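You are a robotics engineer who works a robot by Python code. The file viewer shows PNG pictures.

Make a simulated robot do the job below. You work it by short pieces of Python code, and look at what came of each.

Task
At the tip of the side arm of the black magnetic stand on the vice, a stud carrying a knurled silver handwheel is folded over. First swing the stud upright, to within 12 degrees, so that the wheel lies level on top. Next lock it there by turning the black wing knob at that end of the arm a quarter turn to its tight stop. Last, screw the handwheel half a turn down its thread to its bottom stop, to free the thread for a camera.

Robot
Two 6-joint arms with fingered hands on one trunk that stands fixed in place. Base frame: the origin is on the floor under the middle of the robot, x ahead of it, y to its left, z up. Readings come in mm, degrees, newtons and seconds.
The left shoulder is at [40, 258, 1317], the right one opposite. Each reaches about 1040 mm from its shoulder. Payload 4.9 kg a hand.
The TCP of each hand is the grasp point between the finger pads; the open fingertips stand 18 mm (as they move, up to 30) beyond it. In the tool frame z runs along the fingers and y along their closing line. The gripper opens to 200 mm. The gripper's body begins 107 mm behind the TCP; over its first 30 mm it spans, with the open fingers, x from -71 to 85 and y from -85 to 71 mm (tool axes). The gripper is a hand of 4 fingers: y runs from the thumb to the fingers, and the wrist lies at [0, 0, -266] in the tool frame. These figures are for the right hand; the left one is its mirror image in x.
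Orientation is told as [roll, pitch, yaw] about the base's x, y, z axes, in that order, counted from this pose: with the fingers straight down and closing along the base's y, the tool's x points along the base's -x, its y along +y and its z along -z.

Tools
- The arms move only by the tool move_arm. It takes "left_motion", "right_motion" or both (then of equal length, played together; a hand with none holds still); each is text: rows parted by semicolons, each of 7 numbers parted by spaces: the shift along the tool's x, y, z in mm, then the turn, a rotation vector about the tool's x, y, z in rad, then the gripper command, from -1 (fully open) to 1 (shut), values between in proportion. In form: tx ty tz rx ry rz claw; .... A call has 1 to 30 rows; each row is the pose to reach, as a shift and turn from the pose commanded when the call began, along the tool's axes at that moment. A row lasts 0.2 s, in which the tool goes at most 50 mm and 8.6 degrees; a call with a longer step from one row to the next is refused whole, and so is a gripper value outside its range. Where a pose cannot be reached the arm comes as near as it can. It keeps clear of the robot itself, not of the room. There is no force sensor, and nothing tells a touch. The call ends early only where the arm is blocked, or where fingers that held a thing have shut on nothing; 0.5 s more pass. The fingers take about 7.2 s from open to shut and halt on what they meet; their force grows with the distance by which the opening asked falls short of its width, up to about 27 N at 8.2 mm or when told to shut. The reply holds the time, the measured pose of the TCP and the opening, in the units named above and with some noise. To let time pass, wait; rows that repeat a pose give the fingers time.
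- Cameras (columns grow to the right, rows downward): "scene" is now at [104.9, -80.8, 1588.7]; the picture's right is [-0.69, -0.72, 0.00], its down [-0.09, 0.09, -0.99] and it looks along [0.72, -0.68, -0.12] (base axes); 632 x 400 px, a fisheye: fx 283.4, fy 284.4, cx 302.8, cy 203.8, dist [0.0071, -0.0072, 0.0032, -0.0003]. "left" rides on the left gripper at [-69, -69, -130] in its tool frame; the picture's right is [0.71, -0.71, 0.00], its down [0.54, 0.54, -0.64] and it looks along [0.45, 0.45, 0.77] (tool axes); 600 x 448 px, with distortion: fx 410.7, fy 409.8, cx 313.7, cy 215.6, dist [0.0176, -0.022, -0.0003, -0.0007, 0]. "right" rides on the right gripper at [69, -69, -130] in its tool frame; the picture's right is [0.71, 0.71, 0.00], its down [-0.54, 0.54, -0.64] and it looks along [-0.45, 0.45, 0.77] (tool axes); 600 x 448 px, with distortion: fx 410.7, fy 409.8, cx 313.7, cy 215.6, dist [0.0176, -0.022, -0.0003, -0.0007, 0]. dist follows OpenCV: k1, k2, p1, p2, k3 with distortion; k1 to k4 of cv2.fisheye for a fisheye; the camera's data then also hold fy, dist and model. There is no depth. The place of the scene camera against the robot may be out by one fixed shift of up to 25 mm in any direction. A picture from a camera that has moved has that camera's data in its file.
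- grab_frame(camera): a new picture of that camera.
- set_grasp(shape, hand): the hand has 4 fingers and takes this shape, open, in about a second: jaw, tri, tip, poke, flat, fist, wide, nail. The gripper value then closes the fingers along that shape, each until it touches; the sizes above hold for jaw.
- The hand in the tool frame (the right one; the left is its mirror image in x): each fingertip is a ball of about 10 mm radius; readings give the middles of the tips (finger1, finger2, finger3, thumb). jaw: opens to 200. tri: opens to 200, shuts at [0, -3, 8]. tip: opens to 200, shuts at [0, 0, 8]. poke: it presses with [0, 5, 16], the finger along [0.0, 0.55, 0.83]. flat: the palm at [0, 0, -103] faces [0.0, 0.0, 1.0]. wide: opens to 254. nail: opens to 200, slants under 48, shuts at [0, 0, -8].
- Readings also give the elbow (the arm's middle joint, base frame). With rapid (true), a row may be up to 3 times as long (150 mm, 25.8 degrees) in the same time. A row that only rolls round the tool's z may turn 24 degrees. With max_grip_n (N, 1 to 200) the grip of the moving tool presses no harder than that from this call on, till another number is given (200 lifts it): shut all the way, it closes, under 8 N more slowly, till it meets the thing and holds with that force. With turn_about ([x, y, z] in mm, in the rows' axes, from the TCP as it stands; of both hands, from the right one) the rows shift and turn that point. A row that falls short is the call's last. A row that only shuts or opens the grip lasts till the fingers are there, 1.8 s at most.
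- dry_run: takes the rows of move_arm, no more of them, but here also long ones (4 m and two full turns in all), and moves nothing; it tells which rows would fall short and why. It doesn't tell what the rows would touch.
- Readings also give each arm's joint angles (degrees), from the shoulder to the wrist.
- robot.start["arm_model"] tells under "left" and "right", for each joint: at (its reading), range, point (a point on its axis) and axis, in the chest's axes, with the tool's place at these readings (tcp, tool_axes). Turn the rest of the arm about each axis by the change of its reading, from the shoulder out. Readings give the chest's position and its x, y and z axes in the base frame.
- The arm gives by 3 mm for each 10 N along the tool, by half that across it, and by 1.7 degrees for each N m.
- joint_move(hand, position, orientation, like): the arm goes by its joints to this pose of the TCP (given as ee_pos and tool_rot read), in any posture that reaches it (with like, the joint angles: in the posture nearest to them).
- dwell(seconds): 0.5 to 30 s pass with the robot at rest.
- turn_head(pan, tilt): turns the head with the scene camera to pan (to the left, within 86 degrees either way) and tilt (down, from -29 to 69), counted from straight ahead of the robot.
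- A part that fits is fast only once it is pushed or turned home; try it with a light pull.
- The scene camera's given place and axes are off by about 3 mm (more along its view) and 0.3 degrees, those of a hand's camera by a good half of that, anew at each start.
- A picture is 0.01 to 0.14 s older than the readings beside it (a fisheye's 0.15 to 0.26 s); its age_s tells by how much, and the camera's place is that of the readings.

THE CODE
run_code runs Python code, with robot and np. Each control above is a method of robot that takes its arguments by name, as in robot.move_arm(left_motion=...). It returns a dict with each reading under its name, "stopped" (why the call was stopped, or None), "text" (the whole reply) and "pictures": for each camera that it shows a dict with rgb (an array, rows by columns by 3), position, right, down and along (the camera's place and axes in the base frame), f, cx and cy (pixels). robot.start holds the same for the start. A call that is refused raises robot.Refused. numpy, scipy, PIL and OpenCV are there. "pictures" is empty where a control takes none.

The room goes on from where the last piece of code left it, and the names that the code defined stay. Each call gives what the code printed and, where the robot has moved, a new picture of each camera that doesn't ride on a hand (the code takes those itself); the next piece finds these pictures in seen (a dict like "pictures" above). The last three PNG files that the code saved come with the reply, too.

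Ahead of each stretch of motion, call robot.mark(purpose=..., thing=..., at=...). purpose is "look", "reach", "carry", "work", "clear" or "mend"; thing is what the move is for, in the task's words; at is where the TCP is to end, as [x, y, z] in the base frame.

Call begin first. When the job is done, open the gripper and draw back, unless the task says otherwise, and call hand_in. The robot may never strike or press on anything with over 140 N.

Request:
begin()

```text
The code runs in /workdir/runs/start0.
t: 0.0
left_ee_pos: [328.3, 364.9, 1351.8]
left_tool_rot: [0.0, 0.0, 0.0]
left_opening: 199.9
left_shape: jaw
left_fingertips: [[-109.6, -0.7, 7.9], [0.2, 110.0, 7.8], [109.8, -0.3, 6.8], [0.0, -109.5, 8.2]]
left_joint angles: [24.2, 145.7, 0.0, 122.5, -64.0, 104.8, -105.4]
left_elbow: [-56.9, 467.1, 1613.2]
right_ee_pos: [487.5, -553.9, 1349.8]
right_tool_rot: [0.0, 0.0, -23.9]
right_opening: 200.0
right_shape: jaw
right_fingertips: [[108.8, 0.6, 7.9], [0.0, 109.3, 8.5], [-108.7, -0.1, 7.8], [-0.6, -109.9, 7.6]]
right_joint angles: [-3.8, 138.0, 0.0, 84.8, -77.2, 109.6, 75.0]
right_elbow: [93.5, -508.2, 1590.7]
chest position: [-0.3, -0.4, 1316.7]
chest axes: [[1.0, 0.0, 0.0], [0.0, 1.0, 0.0], [0.0, 0.0, 1.0]]
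head pan, tilt: [-43.6, 7.1]
at 0 s; pictures: scene
```

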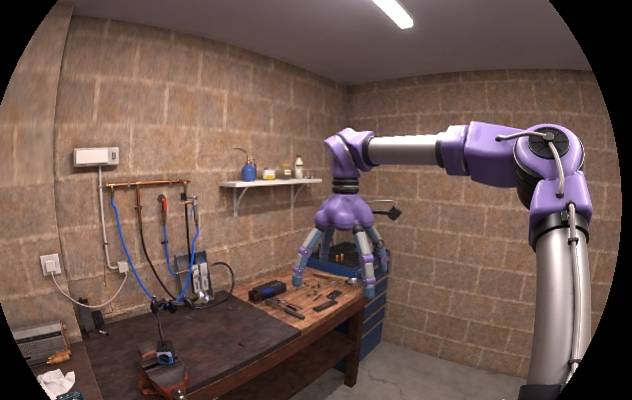

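```python
import numpy as np, cv2, json
from PIL import Image
print(robot.start.keys())
print(robot.start["arm_model"])
print({k:v for k,v in robot.start['pictures']['scene'].items() if k!='rgb'})
robot.mark(purpose="look", thing="magnetic stand on the vice", at=[487.5,-553.9,1349.8])
r=robot.turn_head(pan=-10,tilt=33)
print(r['text'])
def save(p,name,scale=1,box=None):
    im=Image.fromarray(p['rgb'])
    if box: im=im.crop(box)
    im=im.resize((int(im.width*scale),int(im.height*scale)),Image.BICUBIC)
    im.save(name)
P={}
for c in ['scene','left','right']:
    g=robot.grab_frame(camera=c)
    P[c]=g['pictures'][c]
    print({k:v for k,v in P[c].items() if k!='rgb'})
    save(P[c],c+'0.png',2)
```

```text
dict_keys(['stopped', 'text', 't', 'left_ee_pos', 'left_tool_rot', 'left_opening', 'left_shape', 'left_fingertips', 'left_joint angles', 'left_elbow', 'right_ee_pos', 'right_tool_rot', 'right_opening', 'right_shape', 'right_fingertips', 'right_joint angles', 'right_elbow', 'chest position', 'chest axes', 'head pan, tilt', 'pictures', 'arm_model'])
{'left': {'at': [24.21, 145.72, 0.0, 122.48, -63.97, 104.81, -105.35], 'range': [[-66.0, 170.0], [-23.0, 147.0], [0.0, 0.0], [2.0, 144.0], [-164.0, 164.0], [-164.0, 164.0], [-172.0, 172.0]], 'point': [[40.0, 181.6, 0.0], [40.0, 258.1, 0.0], [2.1, 321.1, 84.4], [-56.6, 468.2, 294.7], [71.2, 445.3, 315.2], [328.6, 363.5, 299.3], [328.6, 363.5, 244.3]], 'axis': [[0.0, -1.0, 0.0], [0.912, 0.0, 0.4101], [0.0, 0.0, 0.0], [0.231, 0.8263, -0.5136], [-0.9514, 0.3024, 0.0587], [-0.2294, 0.8349, 0.5002], [0.0002, 0.0, 1.0]], 'slides': [False, False, False, False, False, False, False], 'tcp': [328.5, 363.5, 33.6], 'tool_axes': [[-1.0, -0.0003, 0.0002], [-0.0003, 1.0, 0.0001], [-0.0002, 0.0, -1.0]]}, 'right': {'at': [-3.79, 137.98, 0.0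, 84.82, -77.23, 109.58, 75.02], 'range': [[-66.0, 170.0], [-23.0, 147.0], [0.0, 0.0], [2.0, 144.0], [-164.0, 164.0], [-164.0, 164.0], [-172.0, 172.0]], 'point': [[40.0, -181.7, 0.0], [40.0, -258.1, 0.0], [45.5, -333.1, 83.0], [91.0, -507.9, 274.5], [216.7, -537.4, 299.0], [486.8, -553.8, 299.3], [486.8, -553.8, 244.3]], 'axis': [[0.0, -1.0, 0.0], [-0.9978, 0.0, 0.0661], [0.0, 0.0, 0.0], [0.0442, 0.7429, 0.6679], [0.9982, -0.0604, 0.0011], [0.5425, 0.675, -0.5001], [0.0001, 0.0, -1.0]], 'slides': [False, False, False, False, False, False, False], 'tcp': [486.8, -553.8, 33.6], 'tool_axes': [[-0.9149, 0.4037, 0.0], [0.4037, 0.9149, 0.0], [0.0001, 0.0, -1.0]]}}
{'position': array([ 104.9,  -80.8, 1588.7]), 'right': array([-0.689 , -0.7247,  0.    ]), 'down': array([-0.0894,  0.085 , -0.9924]), 'along': array([ 0.7192, -0.6838, -0.1234]), 'f': 283.4, 'cx': 302.8, 'cy': 203.8, 'fy': 284.4, 'dist': array([ 0.0071, -0.0072,  0.0032, -0.0003]), 'model': 'fisheye', 'age_s': 0.231}
t: 1.4
left_ee_pos: [328.3, 364.9, 1351.8]
left_tool_rot: [0.0, 0.0, 0.0]
left_opening: 199.9
left_shape: jaw
left_fingertips: [[-109.6, -0.7, 7.9], [0.2, 110.0, 7.8], [109.8, -0.3, 6.8], [0.0, -109.5, 8.2]]
left_joint angles: [24.2, 145.7, 0.0, 122.5, -64.0, 104.8, -105.4]
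left_elbow: [-56.9, 467.1, 1613.2]
right_ee_pos: [487.5, -554.0, 1349.8]
right_tool_rot: [0.0, 0.0, -23.9]
right_opening: 200.0
right_shape: jaw
right_fingertips: [[108.8, 0.6, 7.9], [0.0, 109.3, 8.5], [-108.7, -0.1, 7.8], [-0.6, -109.9, 7.6]]
right_joint angles: [-3.8, 138.0, 0.0, 84.8, -77.2, 109.6, 75.0]
right_elbow: [93.5, -508.2, 1590.7]
chest position: [-0.3, -0.4, 1316.7]
chest axes: [[1.0, 0.0, 0.0], [0.0, 1.0, 0.0], [0.0, 0.0, 1.0]]
head pan, tilt: [-9.9, 33.0]
{'position': array([ 128.4,  -19. , 1536.3]), 'right': array([-0.1724, -0.985 ,  0.    ]), 'down': array([-0.537 ,  0.094 , -0.8383]), 'along': array([ 0.8258, -0.1445, -0.5451]), 'f': 283.4, 'cx': 302.8, 'cy': 203.8, 'fy': 284.4, 'dist': array([ 0.0071, -0.0072,  0.0032, -0.0003]), 'model': 'fisheye', 'age_s': 0.218}
{'position': array([ 398.6,  295.1, 1480.6]), 'right': array([-0.7066, -0.7076, -0.0015]), 'down': array([-0.5421,  0.5401,  0.6438]), 'along': array([-0.4547,  0.4556, -0.7653]), 'f': 410.7, 'cx': 313.7, 'cy': 215.6, 'fy': 409.8, 'dist': array([ 0.0176, -0.022 , -0.0003, -0.0007,  0.    ]), 'model': 'radial', 'age_s': 0.036}
{'position': array([ 397. , -587.6, 1481. ]), 'right': array([-3.615e-01,  9.324e-01, -4.000e-04]), 'down': array([0.7141, 0.2771, 0.6429]), 'along': array([ 0.5995,  0.232 , -0.766 ]), 'f': 410.7, 'cx': 313.7, 'cy': 215.6, 'fy': 409.8, 'dist': array([ 0.0176, -0.022 , -0.0003, -0.0007,  0.    ]), 'model': 'radial', 'age_s': 0.031}
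at 1 s; pictures: scene, scene0.png, left0.png, right0.png
```

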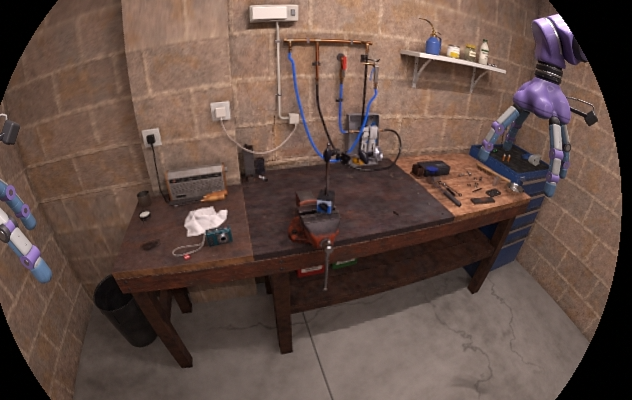

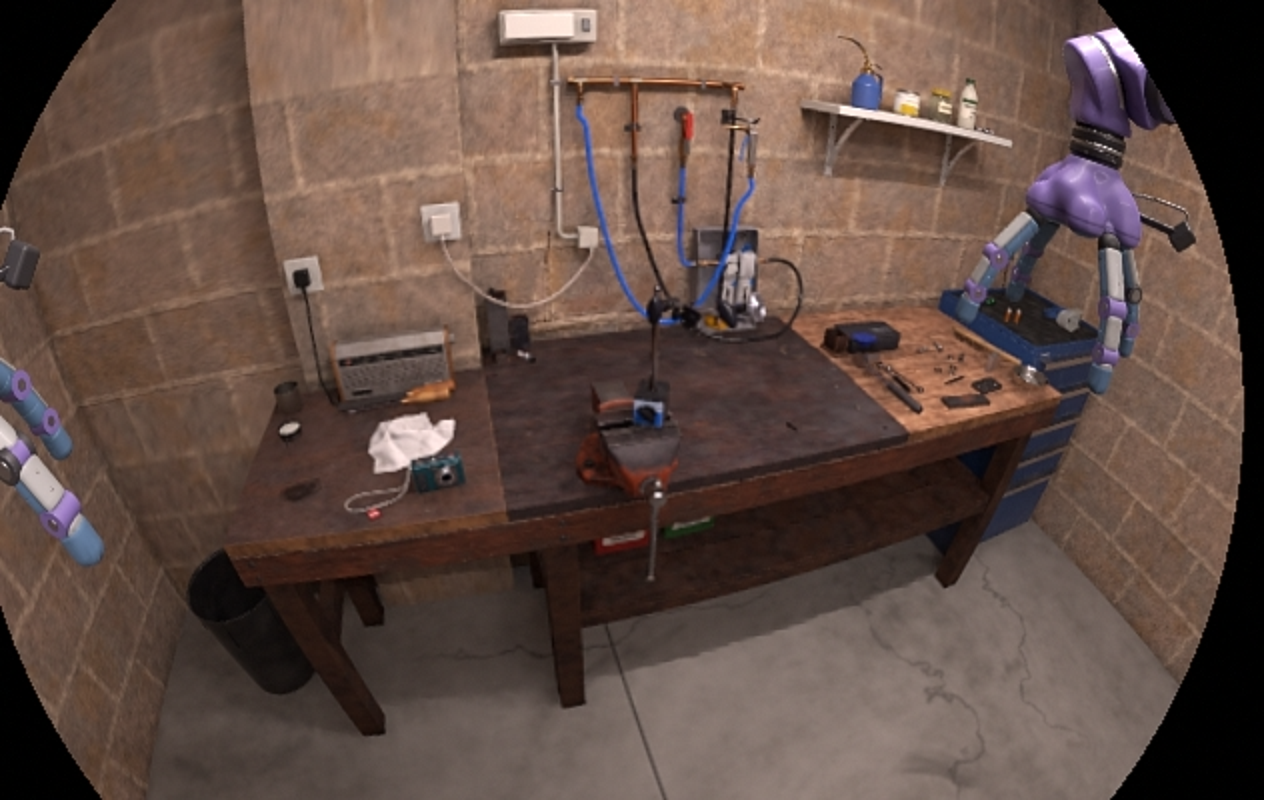

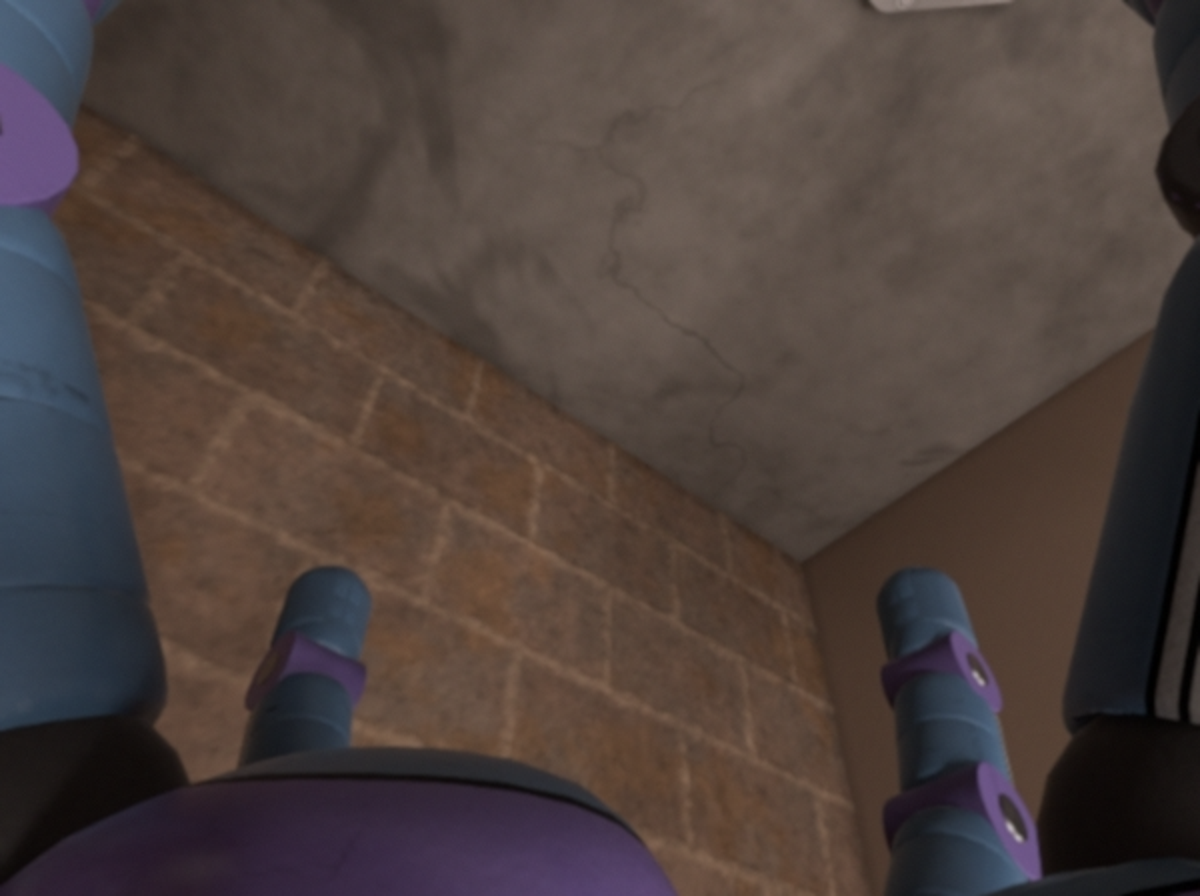

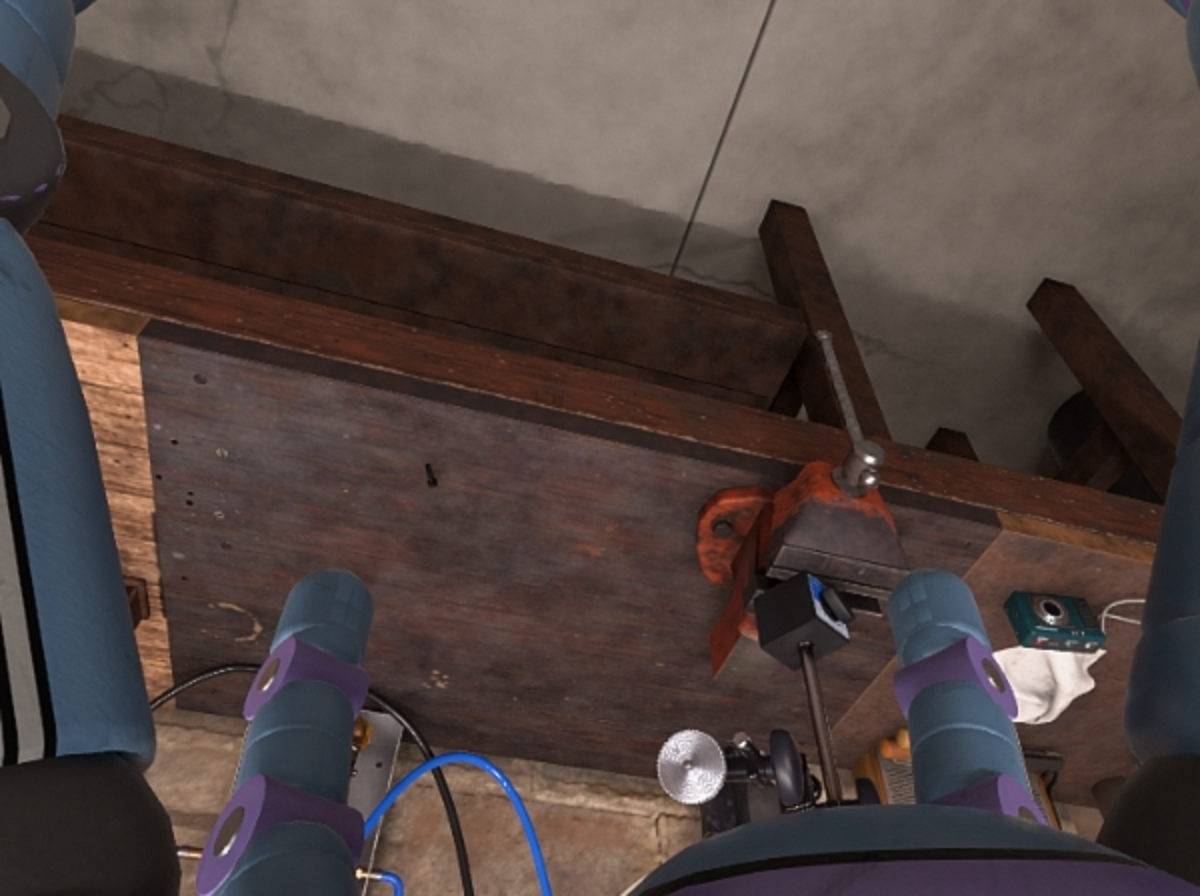

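```python
def ray(p,u,v):
    K=np.array([[p['f'],0,p['cx']],[0,p.get('fy',p['f']),p['cy']],[0,0,1.]])
    pt=np.array([[[u,v]]],float)
    if p.get('model')=='fisheye':
        x=cv2.fisheye.undistortPoints(pt,K,np.array(p['dist'],float))[0,0]
    else:
        x=cv2.undistortPoints(pt,K,np.array(p['dist'],float))[0,0]
    d=x[0]*p['right']+x[1]*p['down']+p['along']
    return np.array(p['position'],float),d/np.linalg.norm(d)
def proj(p,X):
    X=np.atleast_2d(np.array(X,float))
    K=np.array([[p['f'],0,p['cx']],[0,p.get('fy',p['f']),p['cy']],[0,0,1.]])
    C=(X-p['position'])@np.array([p['right'],p['down'],p['along']]).T
    if p.get('model')=='fisheye':
        o=cv2.fisheye.projectPoints(C.reshape(-1,1,3),np.zeros(3),np.zeros(3),K,np.array(p['dist'],float))[0]
    else:
        o=cv2.projectPoints(C.reshape(-1,1,3),np.zeros(3),np.zeros(3),K,np.array(p['dist'],float))[0]
    return o.reshape(-1,2)
def tri(obs):
    A=np.zeros((3,3));b=np.zeros(3);rs=[]
    for p,u,v in obs:
        o,d=ray(p,u,v);M=np.eye(3)-np.outer(d,d);A+=M;b+=M@o;rs.append((o,M))
    X=np.linalg.solve(A,b)
    return X,[round(float(np.linalg.norm(M@(X-o))),1) for o,M in rs]
def avg(c,n=8):
    ps=[robot.grab_frame(camera=c)['pictures'][c] for _ in range(n)]
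    p=dict(ps[-1]); p['rgb']=np.mean([q['rgb'].astype(float) for q in ps],0).round().astype(np.uint8)
    for k in ['position','right','down','along']: p[k]=np.mean([q[k] for q in ps],0)
    return p
def zoom(p,name,box,s,gamma=0.7,grid=10,pts=None):
    a=(255*(p['rgb']/255.)**gamma).astype(np.uint8)
    x0,y0,x1,y1=box
    im=cv2.resize(a[y0:y1,x0:x1],None,fx=s,fy=s,interpolation=cv2.INTER_CUBIC)
    im=np.ascontiguousarray(im)
    for x in range((x0//grid+1)*grid,x1,grid):
        X=int((x-x0+.5)*s); cv2.line(im,(X,0),(X,8),(0,255,0),1); cv2.putText(im,str(x),(X-12,22),0,0.4,(0,255,0),1)
    for y in range((y0//grid+1)*grid,y1,grid):
        Y=int((y-y0+.5)*s); cv2.line(im,(0,Y),(8,Y),(0,255,0),1); cv2.putText(im,str(y),(10,Y+4),0,0.4,(0,255,0),1)
    if pts is not None:
        for u,v in proj(p,pts):
            cv2.circle(im,(int((u-x0+.5)*s),int((v-y0+.5)*s)),2,(255,0,0),-1)
    Image.fromarray(im).save(name)
S1=avg('scene');R1=avg('right');S0=robot.start['pictures']['scene']
zoom(S1,'a.png',(290,130,380,230),10)
zoom(R1,'b.png',(310,270,460,420),7)
zoom(S0,'c.png',(130,280,210,380),10)
```

```text
at 1 s; pictures: a.png, b.png, c.png
```

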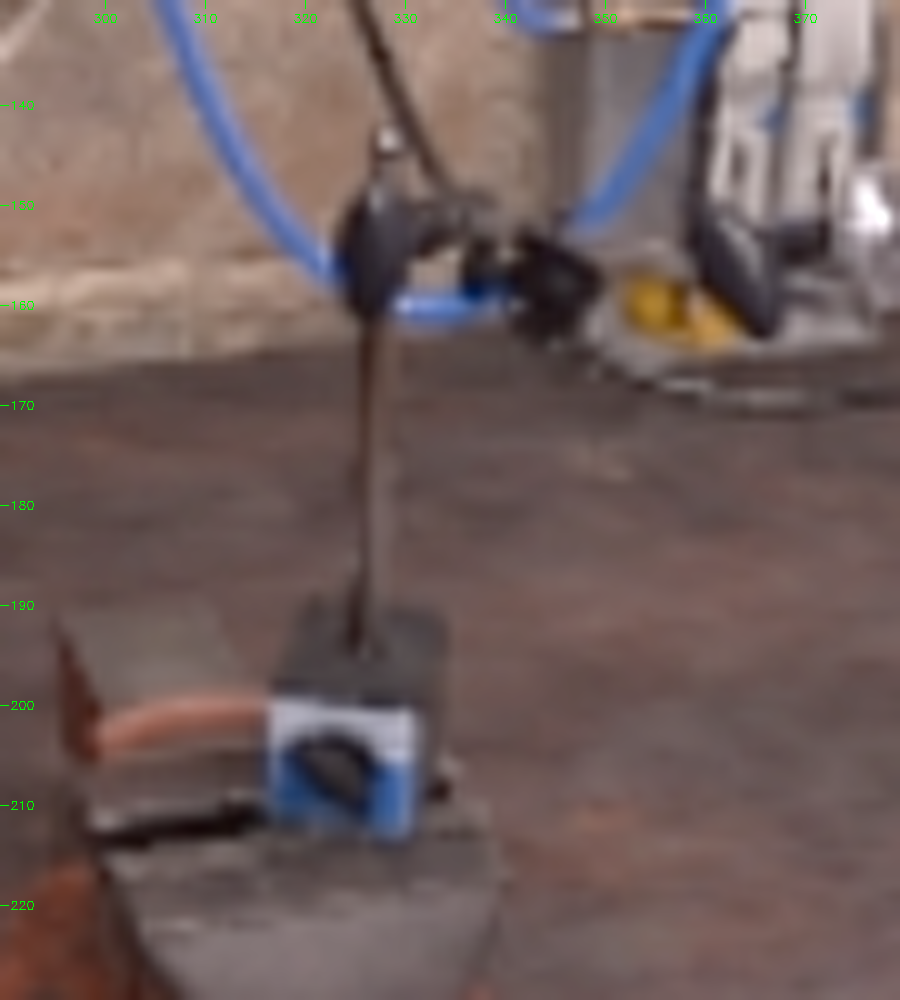

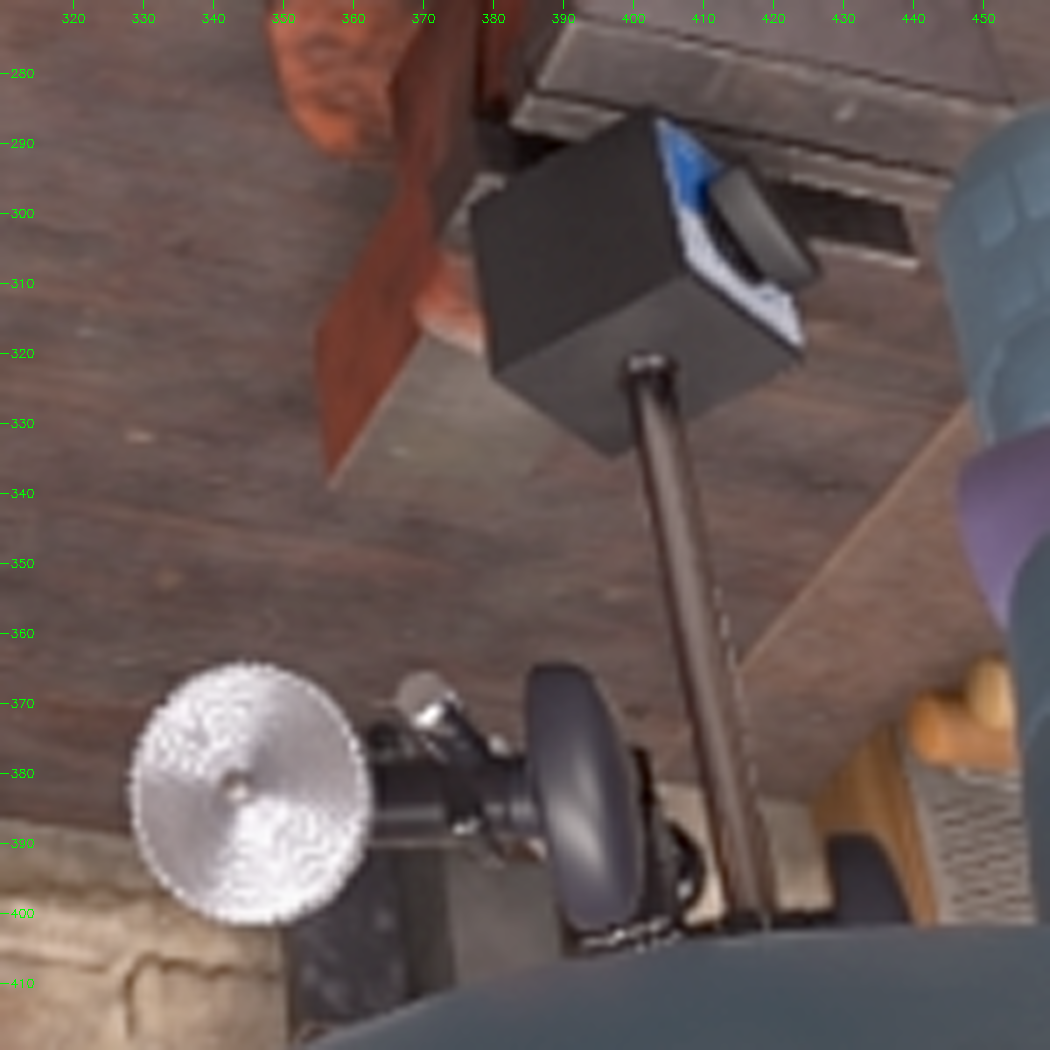

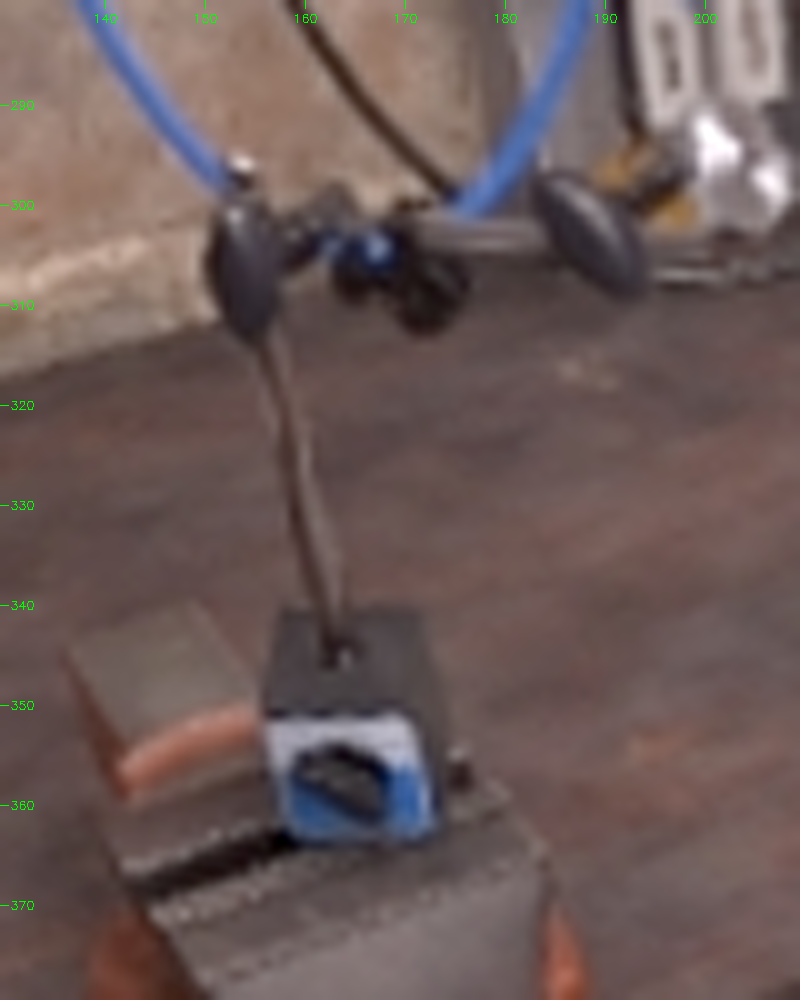

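```python
zoom(S1,'a.png',(315,130,395,180),14)
zoom(S0,'c.png',(145,275,225,325),14)
print('wheel',tri([(S1,377,152),(R1,343.3,382),(S0,204,296.5)]))
print('knob',tri([(S1,363,157),(R1,393,384),(S0,188.5,303)]))
print('postbase',tri([(S1,325.5,194),(R1,402.5,322.5),(S0,163.3,345)]))
print('corner top front right',tri([(S1,331,200.5),(R1,407.5,306.5),(S0,171,351)]))
print('corner top front left',tri([(S1,316.5,199.5),(R1,424.5,319.5),(S0,156,351.3)]))
print('corner top back right',tri([(S1,334,190.5),(R1,380,323),(S0,171.5,340.5)]))
print('corner bot front right',tri([(S1,330.5,213.5),(R1,403,286),(S0,173,363.3)]))
```

```text
wheel (array([ 846.39784288, -373.82676798, 1218.91249433]), [4.5, 1.0, 4.4])
knob (array([ 822.30527575, -316.23210684, 1220.47958768]), [3.3, 0.8, 2.9])
postbase (array([ 897.02837694, -230.78090663, 1059.32209968]), [2.0, 1.1, 2.5])
corner top front right (array([ 859.68018219, -241.54643891, 1055.51799554]), [3.5, 1.3, 3.7])
corner top front left (array([ 878.85226581, -197.59416153, 1055.28179077]), [3.8, 0.4, 4.0])
corner top back right (array([ 914.18780784, -264.85955816, 1057.69771445]), [2.3, 1.0, 2.1])
corner bot front right (array([ 860.6426987 , -240.1377239 , 1007.04807964]), [2.1, 1.2, 1.6])
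at 1 s; pictures: a.png, c.png
```

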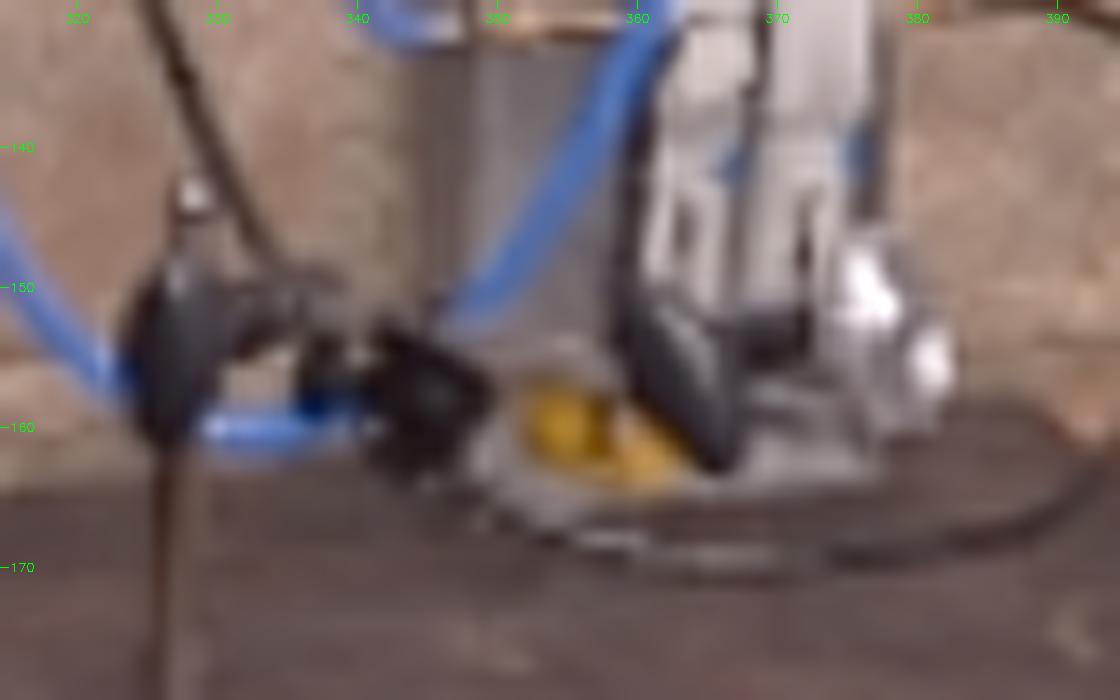

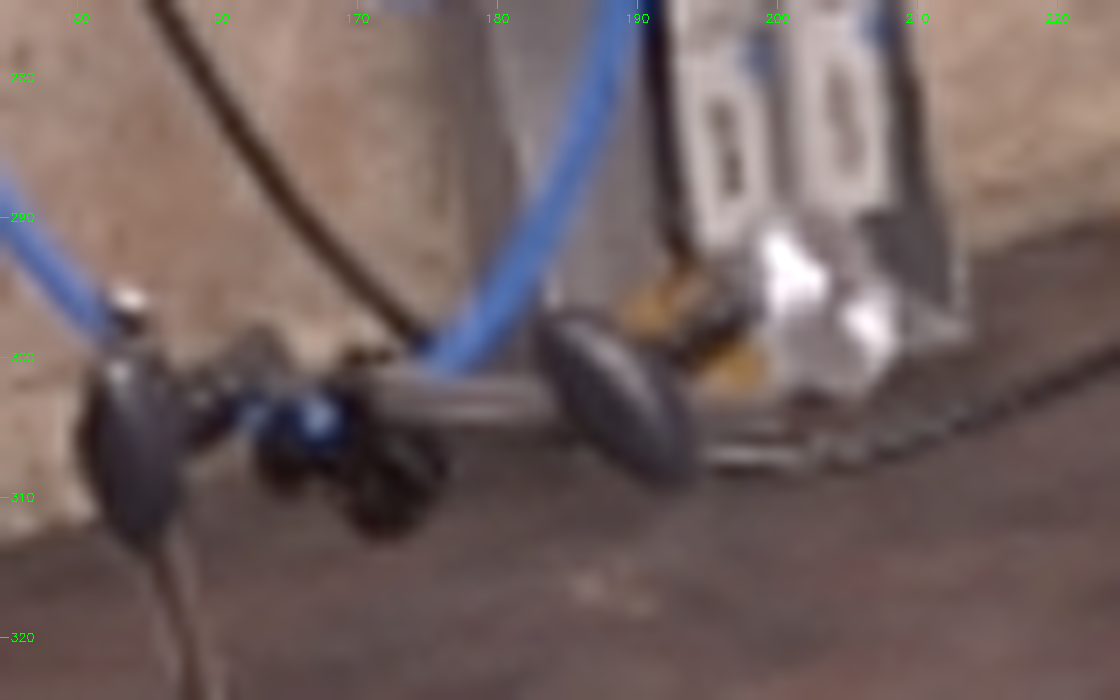

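```python
from scipy.spatial.transform import Rotation as Rot, Slerp
from scipy.optimize import least_squares
np.set_printoptions(precision=3,suppress=True,linewidth=160)
AM=robot.start['arm_model']; CH=np.array(robot.start['chest position'])
R0=np.diag([-1.,1,-1])
def unit(v): v=np.array(v,float); return v/np.linalg.norm(v)
def rv(a,deg): return Rot.from_rotvec(unit(a)*np.radians(deg)).as_matrix()
def rpy2R(r): return Rot.from_euler('xyz',r,degrees=True).as_matrix()@R0
def R2rpy(R): return Rot.from_matrix(R@R0.T).as_euler('xyz',degrees=True)
JI=[0,1,3,4,5,6]
def fk(h,q,full=False):
    m=AM[h];R=np.eye(3);t=np.zeros(3);pts=[]
    for i in range(7):
        p=np.array(m['point'][i]);pts.append(R@p+t+CH)
        if i==2: continue
        Ri=rv(m['axis'][i],q[i]-m['at'][i])
        t=t+R@(p-Ri@p);R=R@Ri
    T=np.array(m['tool_axes']).T
    o=(R@np.array(m['tcp'])+t+CH,R@T)
    return o+(pts,) if full else o
def ik(h,p,R,q0):
    rg=np.array(AM[h]['range'])[JI]
    def ex(x): q=np.zeros(7);q[JI]=x;return q
    def f(x):
        pp,RR=fk(h,ex(x));return np.r_[pp-p,300*Rot.from_matrix(RR@R.T).as_rotvec()]
    s=least_squares(f,np.clip(np.array(q0,float)[JI],rg[:,0]+.01,rg[:,1]-.01),bounds=(rg[:,0],rg[:,1]),max_nfev=60)
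    return ex(s.x),np.linalg.norm(s.fun)
def ikall(h,p,R,n=30):
    rg=np.array(AM[h]['range']);out=[];rs=np.random.RandomState(0)
    for _ in range(n):
        q,e=ik(h,p,R,rs.uniform(rg[:,0],rg[:,1]))
        if e<0.5 and not any(np.abs(q-o).max()<2 for o in out): out.append(q)
    return out
def frame(z,y):
    z=unit(z);y=np.array(y,float);y=unit(y-z*(y@z));return np.array([np.cross(y,z),y,z]).T
last=r
def pose(h): return np.array(last[h+'_ee_pos']),rpy2R(last[h+'_tool_rot'])
print(fk('right',last['right_joint angles']),pose('right'))
W=np.array([846,-374,1219.])
z=unit([.75,.45,-.5])
for y in ([-.5,.85,0],[.5,-.85,0]):
    print('y',y)
    for d in (170,0):
        print(d,*ikall('right',W-d*z,frame(z,y)),sep='\n')
for lean in (0,10,20,30):
    z=unit([.85*np.sin(np.radians(lean)),.5*np.sin(np.radians(lean)),-np.cos(np.radians(lean))])
    print('lean',lean,ikall('right',np.array([870,-355,1240.]),frame(z,[-.5,.85,0]),12))
```

```text
(array([ 486.51 , -554.085, 1350.428]), array([[-0.915,  0.404, -0.   ],
       [ 0.404,  0.915,  0.   ],
       [ 0.   ,  0.   , -1.   ]])) (array([ 487.5, -554. , 1349.8]), array([[-0.914,  0.405,  0.   ],
       [ 0.405,  0.914,  0.   ],
       [ 0.   ,  0.   , -1.   ]]))
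y [-0.5, 0.85, 0]
170
[  43.466   51.625    0.      91.503 -129.891   94.32    41.012]
[ -15.828  128.355    0.      91.503 -163.968  -34.916 -151.937]
[ 43.466  51.619   0.     91.489 106.777 -94.297 -82.327]
[-15.83  128.371   0.     91.49   -1.83   34.95   10.164]
0
[  51.209   27.335    0.      74.693 -151.197   91.431   31.556]
[ 51.209  27.335   0.     74.677  83.09  -91.401 -94.168]
y [0.5, -0.85, 0]
170
[  43.463   51.627    0.      91.503 -129.894   94.323 -138.989]
[ 43.464  51.622   0.     91.489 106.776 -94.3    97.674]
[ -15.831  128.369    0.      91.49    -1.843   34.949 -169.826]
[ -15.828  128.353    0.      91.503 -163.982  -34.916   28.072]
0
[  51.208   27.336    0.      74.693 -151.201   91.434 -148.445]
[ 51.208  27.336   0.     74.677  83.088 -91.404  85.834]
lean 0 []
lean 10 []
lean 20 []
lean 30 [array([ 82.313,  13.297,   0.   ,  37.455, 161.167, 119.463,  13.179]), array([  82.313,   13.302,    0.   ,   37.445,   62.343, -119.431,  -85.651])]
at 1 s; pictures: none, as the robot has not moved
```

```python
def dirv(az,el): # el: degrees below the horizontal
    a,e=np.radians([az,el]);return np.array([np.cos(a)*np.cos(e),np.sin(a)*np.cos(e),-np.sin(e)])
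def FR(az,el,roll=0): 
    R=frame(dirv(az,el),dirv(az+90,0));return R@rv([0,0,1],roll)
def zp(box,s,pts): return [((x/s)+box[0]-.5,(y/s)+box[1]-.5) for x,y in pts]
rimR=zp((310,270),7,[(247,662),(131,785),(256,924),(371,800),(165,697),(335,700),(338,886),(168,885)])
rimS0=zp((145,275),14,[(785,222),(757,280),(785,365),(850,397),(893,335),(855,255)])
rimS1=zp((315,130),14,[(850,232),(822,300),(850,395),(915,435),(955,365),(915,270)])
def rimres(p,pts,c,n,r):
    o=[]
    for u,v in pts:
        a,d=ray(p,u,v);t=((c-a)@n)/(d@n);o.append(np.linalg.norm(a+t*d-c)-r)
    return o
def f(x):
    n=-dirv(x[3],x[4])
    return np.r_[rimres(R1,rimR,x[:3],n,x[5]),.3*np.array(rimres(S0,rimS0,x[:3],n,x[5])),.3*np.array(rimres(S1,rimS1,x[:3],n,x[5]))]
for a0,e0 in((30,30),(45,20),(15,40),(45,40)):
    s=least_squares(f,[846,-374,1219,a0,e0,22]);print(s.x,s.cost)
q=np.array([43.5,51.6,0,91.5,106.8,-94.3,-82.3])
for el in (40,50):
  for az in (55,45,30,0,-30,-50,-60,-70):
    qq,e=ik('right',np.array([865,-355,1240.]),FR(az,el),q); print(el,az,qq,round(e,1))
for az in (-45,-60):
  for roll in (0,90):
    print('knob',az,roll,*ikall('right',np.array([822,-316,1220.]),FR(az,0,roll),16),sep='\n')
print('left',ikall('left',np.array([822,-316,1220.]),FR(-50,0,0),16))
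```

```text
[ 843.171 -372.204 1219.579   32.772   31.633   21.696] 5.606659004204529
[ 843.171 -372.204 1219.579   32.772   31.633   21.696] 5.606659004214983
[ 843.171 -372.204 1219.579   32.772   31.633   21.696] 5.606659004250682
[ 843.171 -372.204 1219.579   32.772   31.633   21.696] 5.606659004625454
40 55 [  81.006   21.012    0.      30.05    88.334 -113.291 -116.517] 0.0
40 45 [  70.885   21.41     0.      49.088   86.035 -110.622 -102.861] 0.0
40 30 [  62.834   20.347    0.      65.147   75.243 -105.616  -87.244] 0.0
40 0 [  57.023   11.59     0.      79.15    44.366 -104.448  -59.334] 0.0
40 -30 [  60.016   -0.586    0.      73.864   10.927 -106.938  -34.687] 0.0
40 -50 [  67.081   -5.626    0.      59.039   -4.985 -110.491  -13.707] 0.0
40 -60 [  73.15    -6.837    0.      46.68    -9.352 -113.113   -0.785] 0.0
40 -70 [  84.337   -7.269    0.      24.533  -11.927 -113.185   14.494] 0.0
50 55 [  94.625   17.82     0.       9.707   71.914 -109.757 -122.718] 1.0
50 45 [  78.923   18.037    0.      39.364   77.618 -117.323 -100.86 ] 0.0
50 30 [  70.811   16.911    0.      55.567   71.015 -115.948  -83.701] 0.0
50 0 [  64.997   10.137    0.      68.705   47.469 -115.24   -55.408] 0.0
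50 -30 [  67.602    1.101    0.      63.818   21.171 -116.684  -29.301] 0.0
50 -50 [  74.403   -2.999    0.      49.598    8.082 -118.092   -8.894] 0.0
50 -60 [  80.72    -4.141    0.      36.731    3.567 -117.918    2.838] 0.0
50 -70 [  94.353   -4.716    0.       9.711   -2.171 -110.481   15.231] 4.6
knob
-45
0
[ 35.835 -17.001   0.     84.216 -63.644 -63.086 -21.562]
[ 35.837 -17.011   0.     84.201  82.2    63.106 124.308]
knob
-45
90
[ 35.833 -17.001   0.     84.218 -63.644 -63.091  68.439]
[  35.835  -17.01     0.      84.203   82.198   63.11  -145.693]
knob
-60
0
[ 45.466 -18.014   0.     67.112 -70.74  -82.278  -1.501]
[ 45.469 -18.019   0.     67.094  62.042  82.303 131.3  ]
knob
-60
90
[ 45.464 -18.014   0.     67.115 -70.738 -82.282  88.5  ]
[  45.467  -18.019    0.      67.097   62.04    82.307 -138.703]
left []
at 1 s; pictures: none, as the robot has not moved
```

```python
W=np.array([843.2,-372.2,1219.6])
q0=np.array(last['right_joint angles'])
for el,d in((32,170),(15,170),(15,220)):
    Rp=FR(33,el);pp=W-d*Rp[:,2]
    q1,e=ik('right',pp,Rp,[43.5,51.6,0,91.5,106.8,-94.3,-82.3]);print(el,d,pp,q1,e)
    for s in np.linspace(0,1,11):
        p,R,pts=fk('right',q0+(q1-q0)*s,True)
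        a=pose('right')[0];u=unit(pp-a);t=np.clip((p-a)@u,0,np.linalg.norm(pp-a))
        print(round(s,1),p.round(),R[:,2].round(2),'elbow',pts[3].round(),'off',round(np.linalg.norm(p-a-t*u)))
import inspect
print([m for m in dir(robot) if not m.startswith('_')])
```

```text
32 170 [ 722.29  -450.72  1309.686] [  48.11    48.54     0.      87.939  108.208 -102.406  -81.516] 4.609938113094426e-13
0.0 [ 487. -554. 1350.] [-0.  0. -1.] elbow [  91. -508. 1591.] off 1
0.1 [ 555. -525. 1368.] [ 0.36  0.28 -0.89] elbow [  67. -548. 1553.] off 29
0.2 [ 617. -509. 1433.] [ 0.67  0.48 -0.57] elbow [  51. -581. 1506.] off 104
0.3 [ 654. -534. 1523.] [ 0.86  0.49 -0.13] elbow [  44. -607. 1455.] off 202
0.4 [ 668. -603. 1592.] [0.92 0.3  0.24] elbow [  48. -623. 1402.] off 287
0.5 [ 671. -692. 1605.] [ 0.92 -0.01  0.39] elbow [  62. -631. 1349.] off 335
0.6 [ 683. -757. 1554.] [ 0.92 -0.27  0.3 ] elbow [  86. -630. 1299.] off 342
0.7 [ 708. -762. 1466.] [ 0.94 -0.34  0.04] elbow [ 118. -620. 1255.] off 309
0.8 [ 736. -696. 1380.] [ 0.95 -0.18 -0.25] elbow [ 157. -601. 1219.] off 236
0.9 [ 744. -579. 1325.] [ 0.89  0.13 -0.44] elbow [ 200. -573. 1192.] off 127
1.0 [ 722. -451. 1310.] [ 0.71  0.46 -0.53] elbow [ 245. -538. 1176.] off 0
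15 170 [ 705.484 -461.634 1263.599] [  18.645   69.341    0.      95.668  124.141  -51.92  -114.103] 5.710250334916613e-13
0.0 [ 487. -554. 1350.] [-0.  0. -1.] elbow [  91. -508. 1591.] off 1
0.1 [ 539. -501. 1347.] [ 0.24  0.32 -0.92] elbow [  79. -540. 1561.] off 35
0.2 [ 590. -459. 1384.] [ 0.47  0.57 -0.67] elbow [  70. -567. 1527.] off 90
0.3 [ 633. -450. 1445.] [ 0.66  0.68 -0.33] elbow [  64. -590. 1490.] off 154
0.4 [ 665. -482. 1504.] [0.79 0.61 0.02] elbow [  60. -608. 1450.] off 210
0.5 [ 689. -543. 1531.] [0.88 0.41 0.24] elbow [  61. -621. 1408.] off 245
0.6 [ 708. -608. 1510.] [0.94 0.17 0.28] elbow [  65. -629. 1366.] off 253
0.7 [ 724. -643. 1448.] [0.99 0.02 0.16] elbow [  72. -632. 1323.] off 233
0.8 [ 735. -627. 1367.] [ 1.    0.04 -0.04] elbow [  82. -629. 1281.] off 185
0.9 [ 732. -561. 1297.] [ 0.95  0.23 -0.21] elbow [  96. -621. 1241.] off 105
1.0 [ 705. -462. 1264.] [ 0.81  0.53 -0.26] elbow [ 113. -608. 1202.] off 0
15 220 [ 664.979 -487.938 1276.54 ] [   4.443   89.983    0.      94.501  156.277  -41.789 -136.999] 18.30330695067237
0.0 [ 487. -554. 1350.] [-0.  0. -1.] elbow [  91. -508. 1591.] off 1
0.1 [ 537. -484. 1349.] [ 0.21  0.35 -0.91] elbow [  86. -531. 1570.] off 54
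0.2 [ 588. -430. 1389.] [ 0.42  0.62 -0.67] elbow [  81. -551. 1547.] off 118
0.3 [ 634. -416. 1454.] [ 0.6   0.73 -0.32] elbow [  77. -569. 1522.] off 182
0.4 [ 672. -448. 1514.] [0.76 0.66 0.  ] elbow [  74. -586. 1496.] off 231
0.5 [ 701. -514. 1540.] [0.87 0.44 0.21] elbow [  72. -599. 1469.] off 258
0.6 [ 722. -586. 1517.] [0.95 0.2  0.22] elbow [  70. -611. 1440.] off 257
0.7 [ 732. -629. 1451.] [1.   0.04 0.08] elbow [  69. -620. 1411.] off 229
0.8 [ 731. -624. 1368.] [ 0.99  0.06 -0.13] elbow [  69. -626. 1380.] off 175
0.9 [ 714. -569. 1301.] [ 0.92  0.26 -0.28] elbow [  70. -630. 1350.] off 98
1.0 [ 681. -488. 1278.] [ 0.79  0.55 -0.27] elbow [  72. -632. 1319.] off 16
['Refused', 'start']
at 1 s; pictures: none, as the robot has not moved
```

```python
Rp=FR(33,15);pp=W-160*Rp[:,2]
q1,e=ik('right',pp,Rp,[43.5,51.6,0,91.5,106.8,-94.3,-82.3]);print(q1,e)
robot.mark(purpose="reach", thing="knurled silver handwheel on the folded stud", at=[float(v) for v in pp])
last=robot.set_grasp(shape='tip',hand='right');print(last['right_fingertips'])
try:
    last=robot.joint_move(hand='right',position=[float(v) for v in pp],orientation=[float(v) for v in R2rpy(Rp)],like=[float(v) for v in q1])
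    print(last['text'])
    R2=avg('right');save(R2,'a.png',2)
except robot.Refused as ex: print('refused',ex)
```

```text
[  21.34    65.368    0.      94.954  120.177  -55.021 -111.534] 5.3989723504869985e-11
[[141.7, 0.3, -9.5], [0.0, 109.3, 8.5], [-140.8, 0.6, -9.1], [-0.6, -109.9, 7.6]]
t: 6.0
left_ee_pos: [328.3, 365.0, 1351.7]
left_tool_rot: [0.0, 0.0, 0.0]
left_opening: 200.0
left_shape: jaw
left_fingertips: [[-109.6, -0.7, 7.9], [0.2, 110.0, 7.8], [109.8, -0.3, 6.8], [0.0, -109.5, 8.2]]
left_joint angles: [24.2, 145.7, 0.0, 122.5, -64.0, 104.8, -105.3]
left_elbow: [-57.4, 467.1, 1611.0]
right_ee_pos: [714.1, -457.3, 1261.0]
right_tool_rot: [0.4, -75.0, 32.6]
right_opening: 199.2
right_shape: tip
right_fingertips: [[145.7, 0.0, -13.4], [0.0, 109.3, 8.5], [-145.5, 0.8, -13.4], [-0.6, -109.9, 7.6]]
right_joint angles: [-18.0, 114.4, 0.0, 95.0, 20.7, 31.7, -22.5]
right_elbow: [117.5, -597.2, 1455.7]
chest position: [-0.3, -0.3, 1316.7]
chest axes: [[1.0, 0.0, 0.0], [0.0, 1.0, -0.0001], [0.0, 0.0001, 1.0]]
head pan, tilt: [-9.9, 33.0]
at 6 s; pictures: scene, a.png
```

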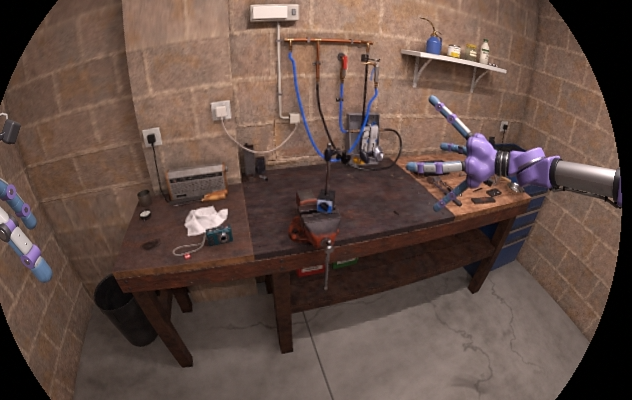

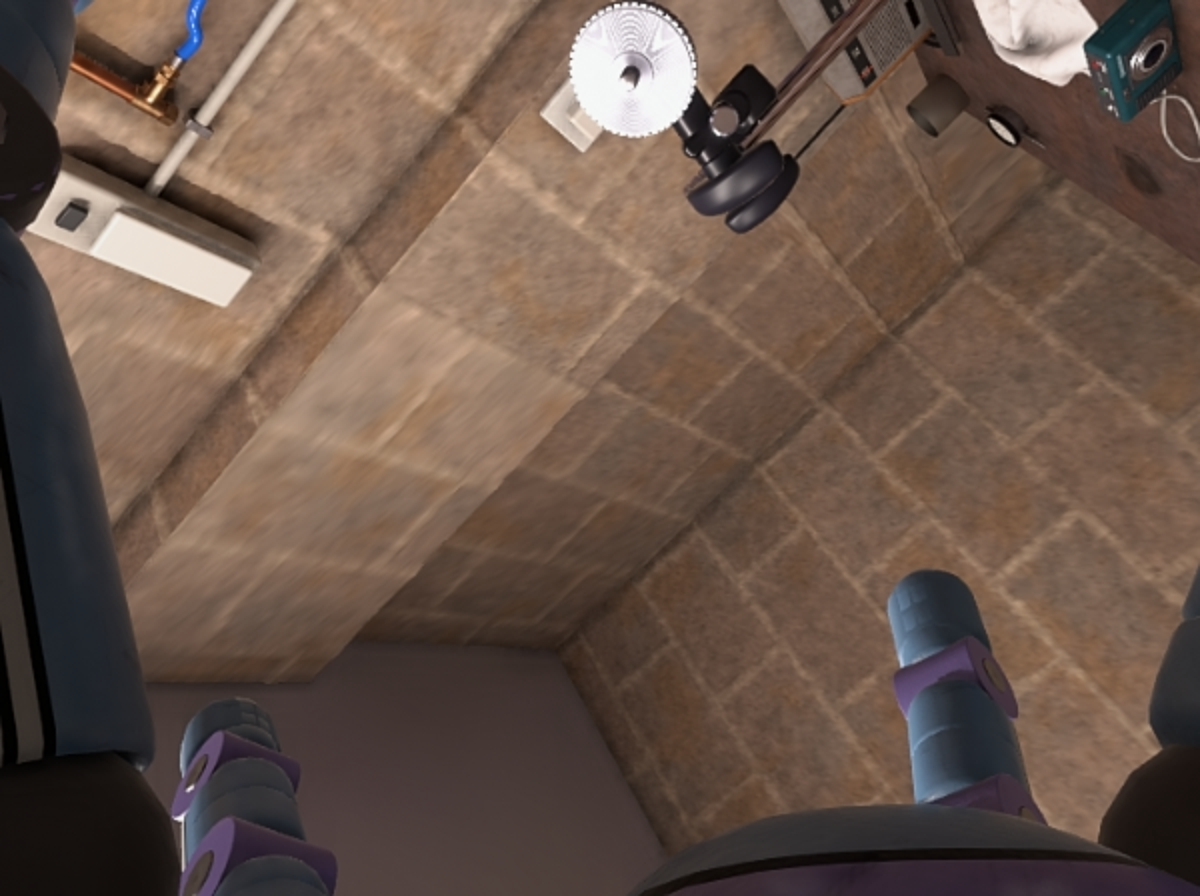

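```python
def view(p,name,c,half=70,s=7,gamma=0.6,pts=None,lines=None):
    # upright virtual view centred on the point c, s px per mm at c
    a=unit(np.array(c)-p['position']);rt=unit(np.cross(a,[0,0,1]));dn=np.cross(a,rt)
    n=int(2*half*s);g=(np.arange(n)-n/2)/s
    gs=g[::8];U,V=np.meshgrid(g,g)
    X=np.array(c)+U[...,None]*rt+V[...,None]*dn
    uv=proj(p,X.reshape(-1,3)).reshape(n,n,2).astype(np.float32)
    im=cv2.remap((255*(p['rgb']/255.)**gamma).astype(np.uint8),uv[...,0],uv[...,1],cv2.INTER_CUBIC)
    D=np.linalg.norm(np.array(c)-p['position'])
    vp=dict(position=p['position'],right=rt,down=dn,along=a,f=D*s,fy=D*s,cx=n/2,cy=n/2,dist=np.zeros(5),model='radial')
    if pts is not None:
        for u,v in proj(vp,pts): cv2.circle(im,(int(round(u)),int(round(v))),2,(255,0,0),-1)
    if lines is not None:
        for L in lines: cv2.polylines(im,[proj(vp,L).round().astype(np.int32)],False,(0,255,0),1,cv2.LINE_AA)
    vp['rgb']=im
    Image.fromarray(im).save(name);return vp
V2=view(R2,'a.png',[843,-345,1215]);V1=view(R1,'b.png',[843,-345,1215]);S2=avg('scene',12);VS=view(S2,'c.png',[860,-310,1215],110,4.5)
```

```text
at 6 s; pictures: a.png, b.png, c.png
```

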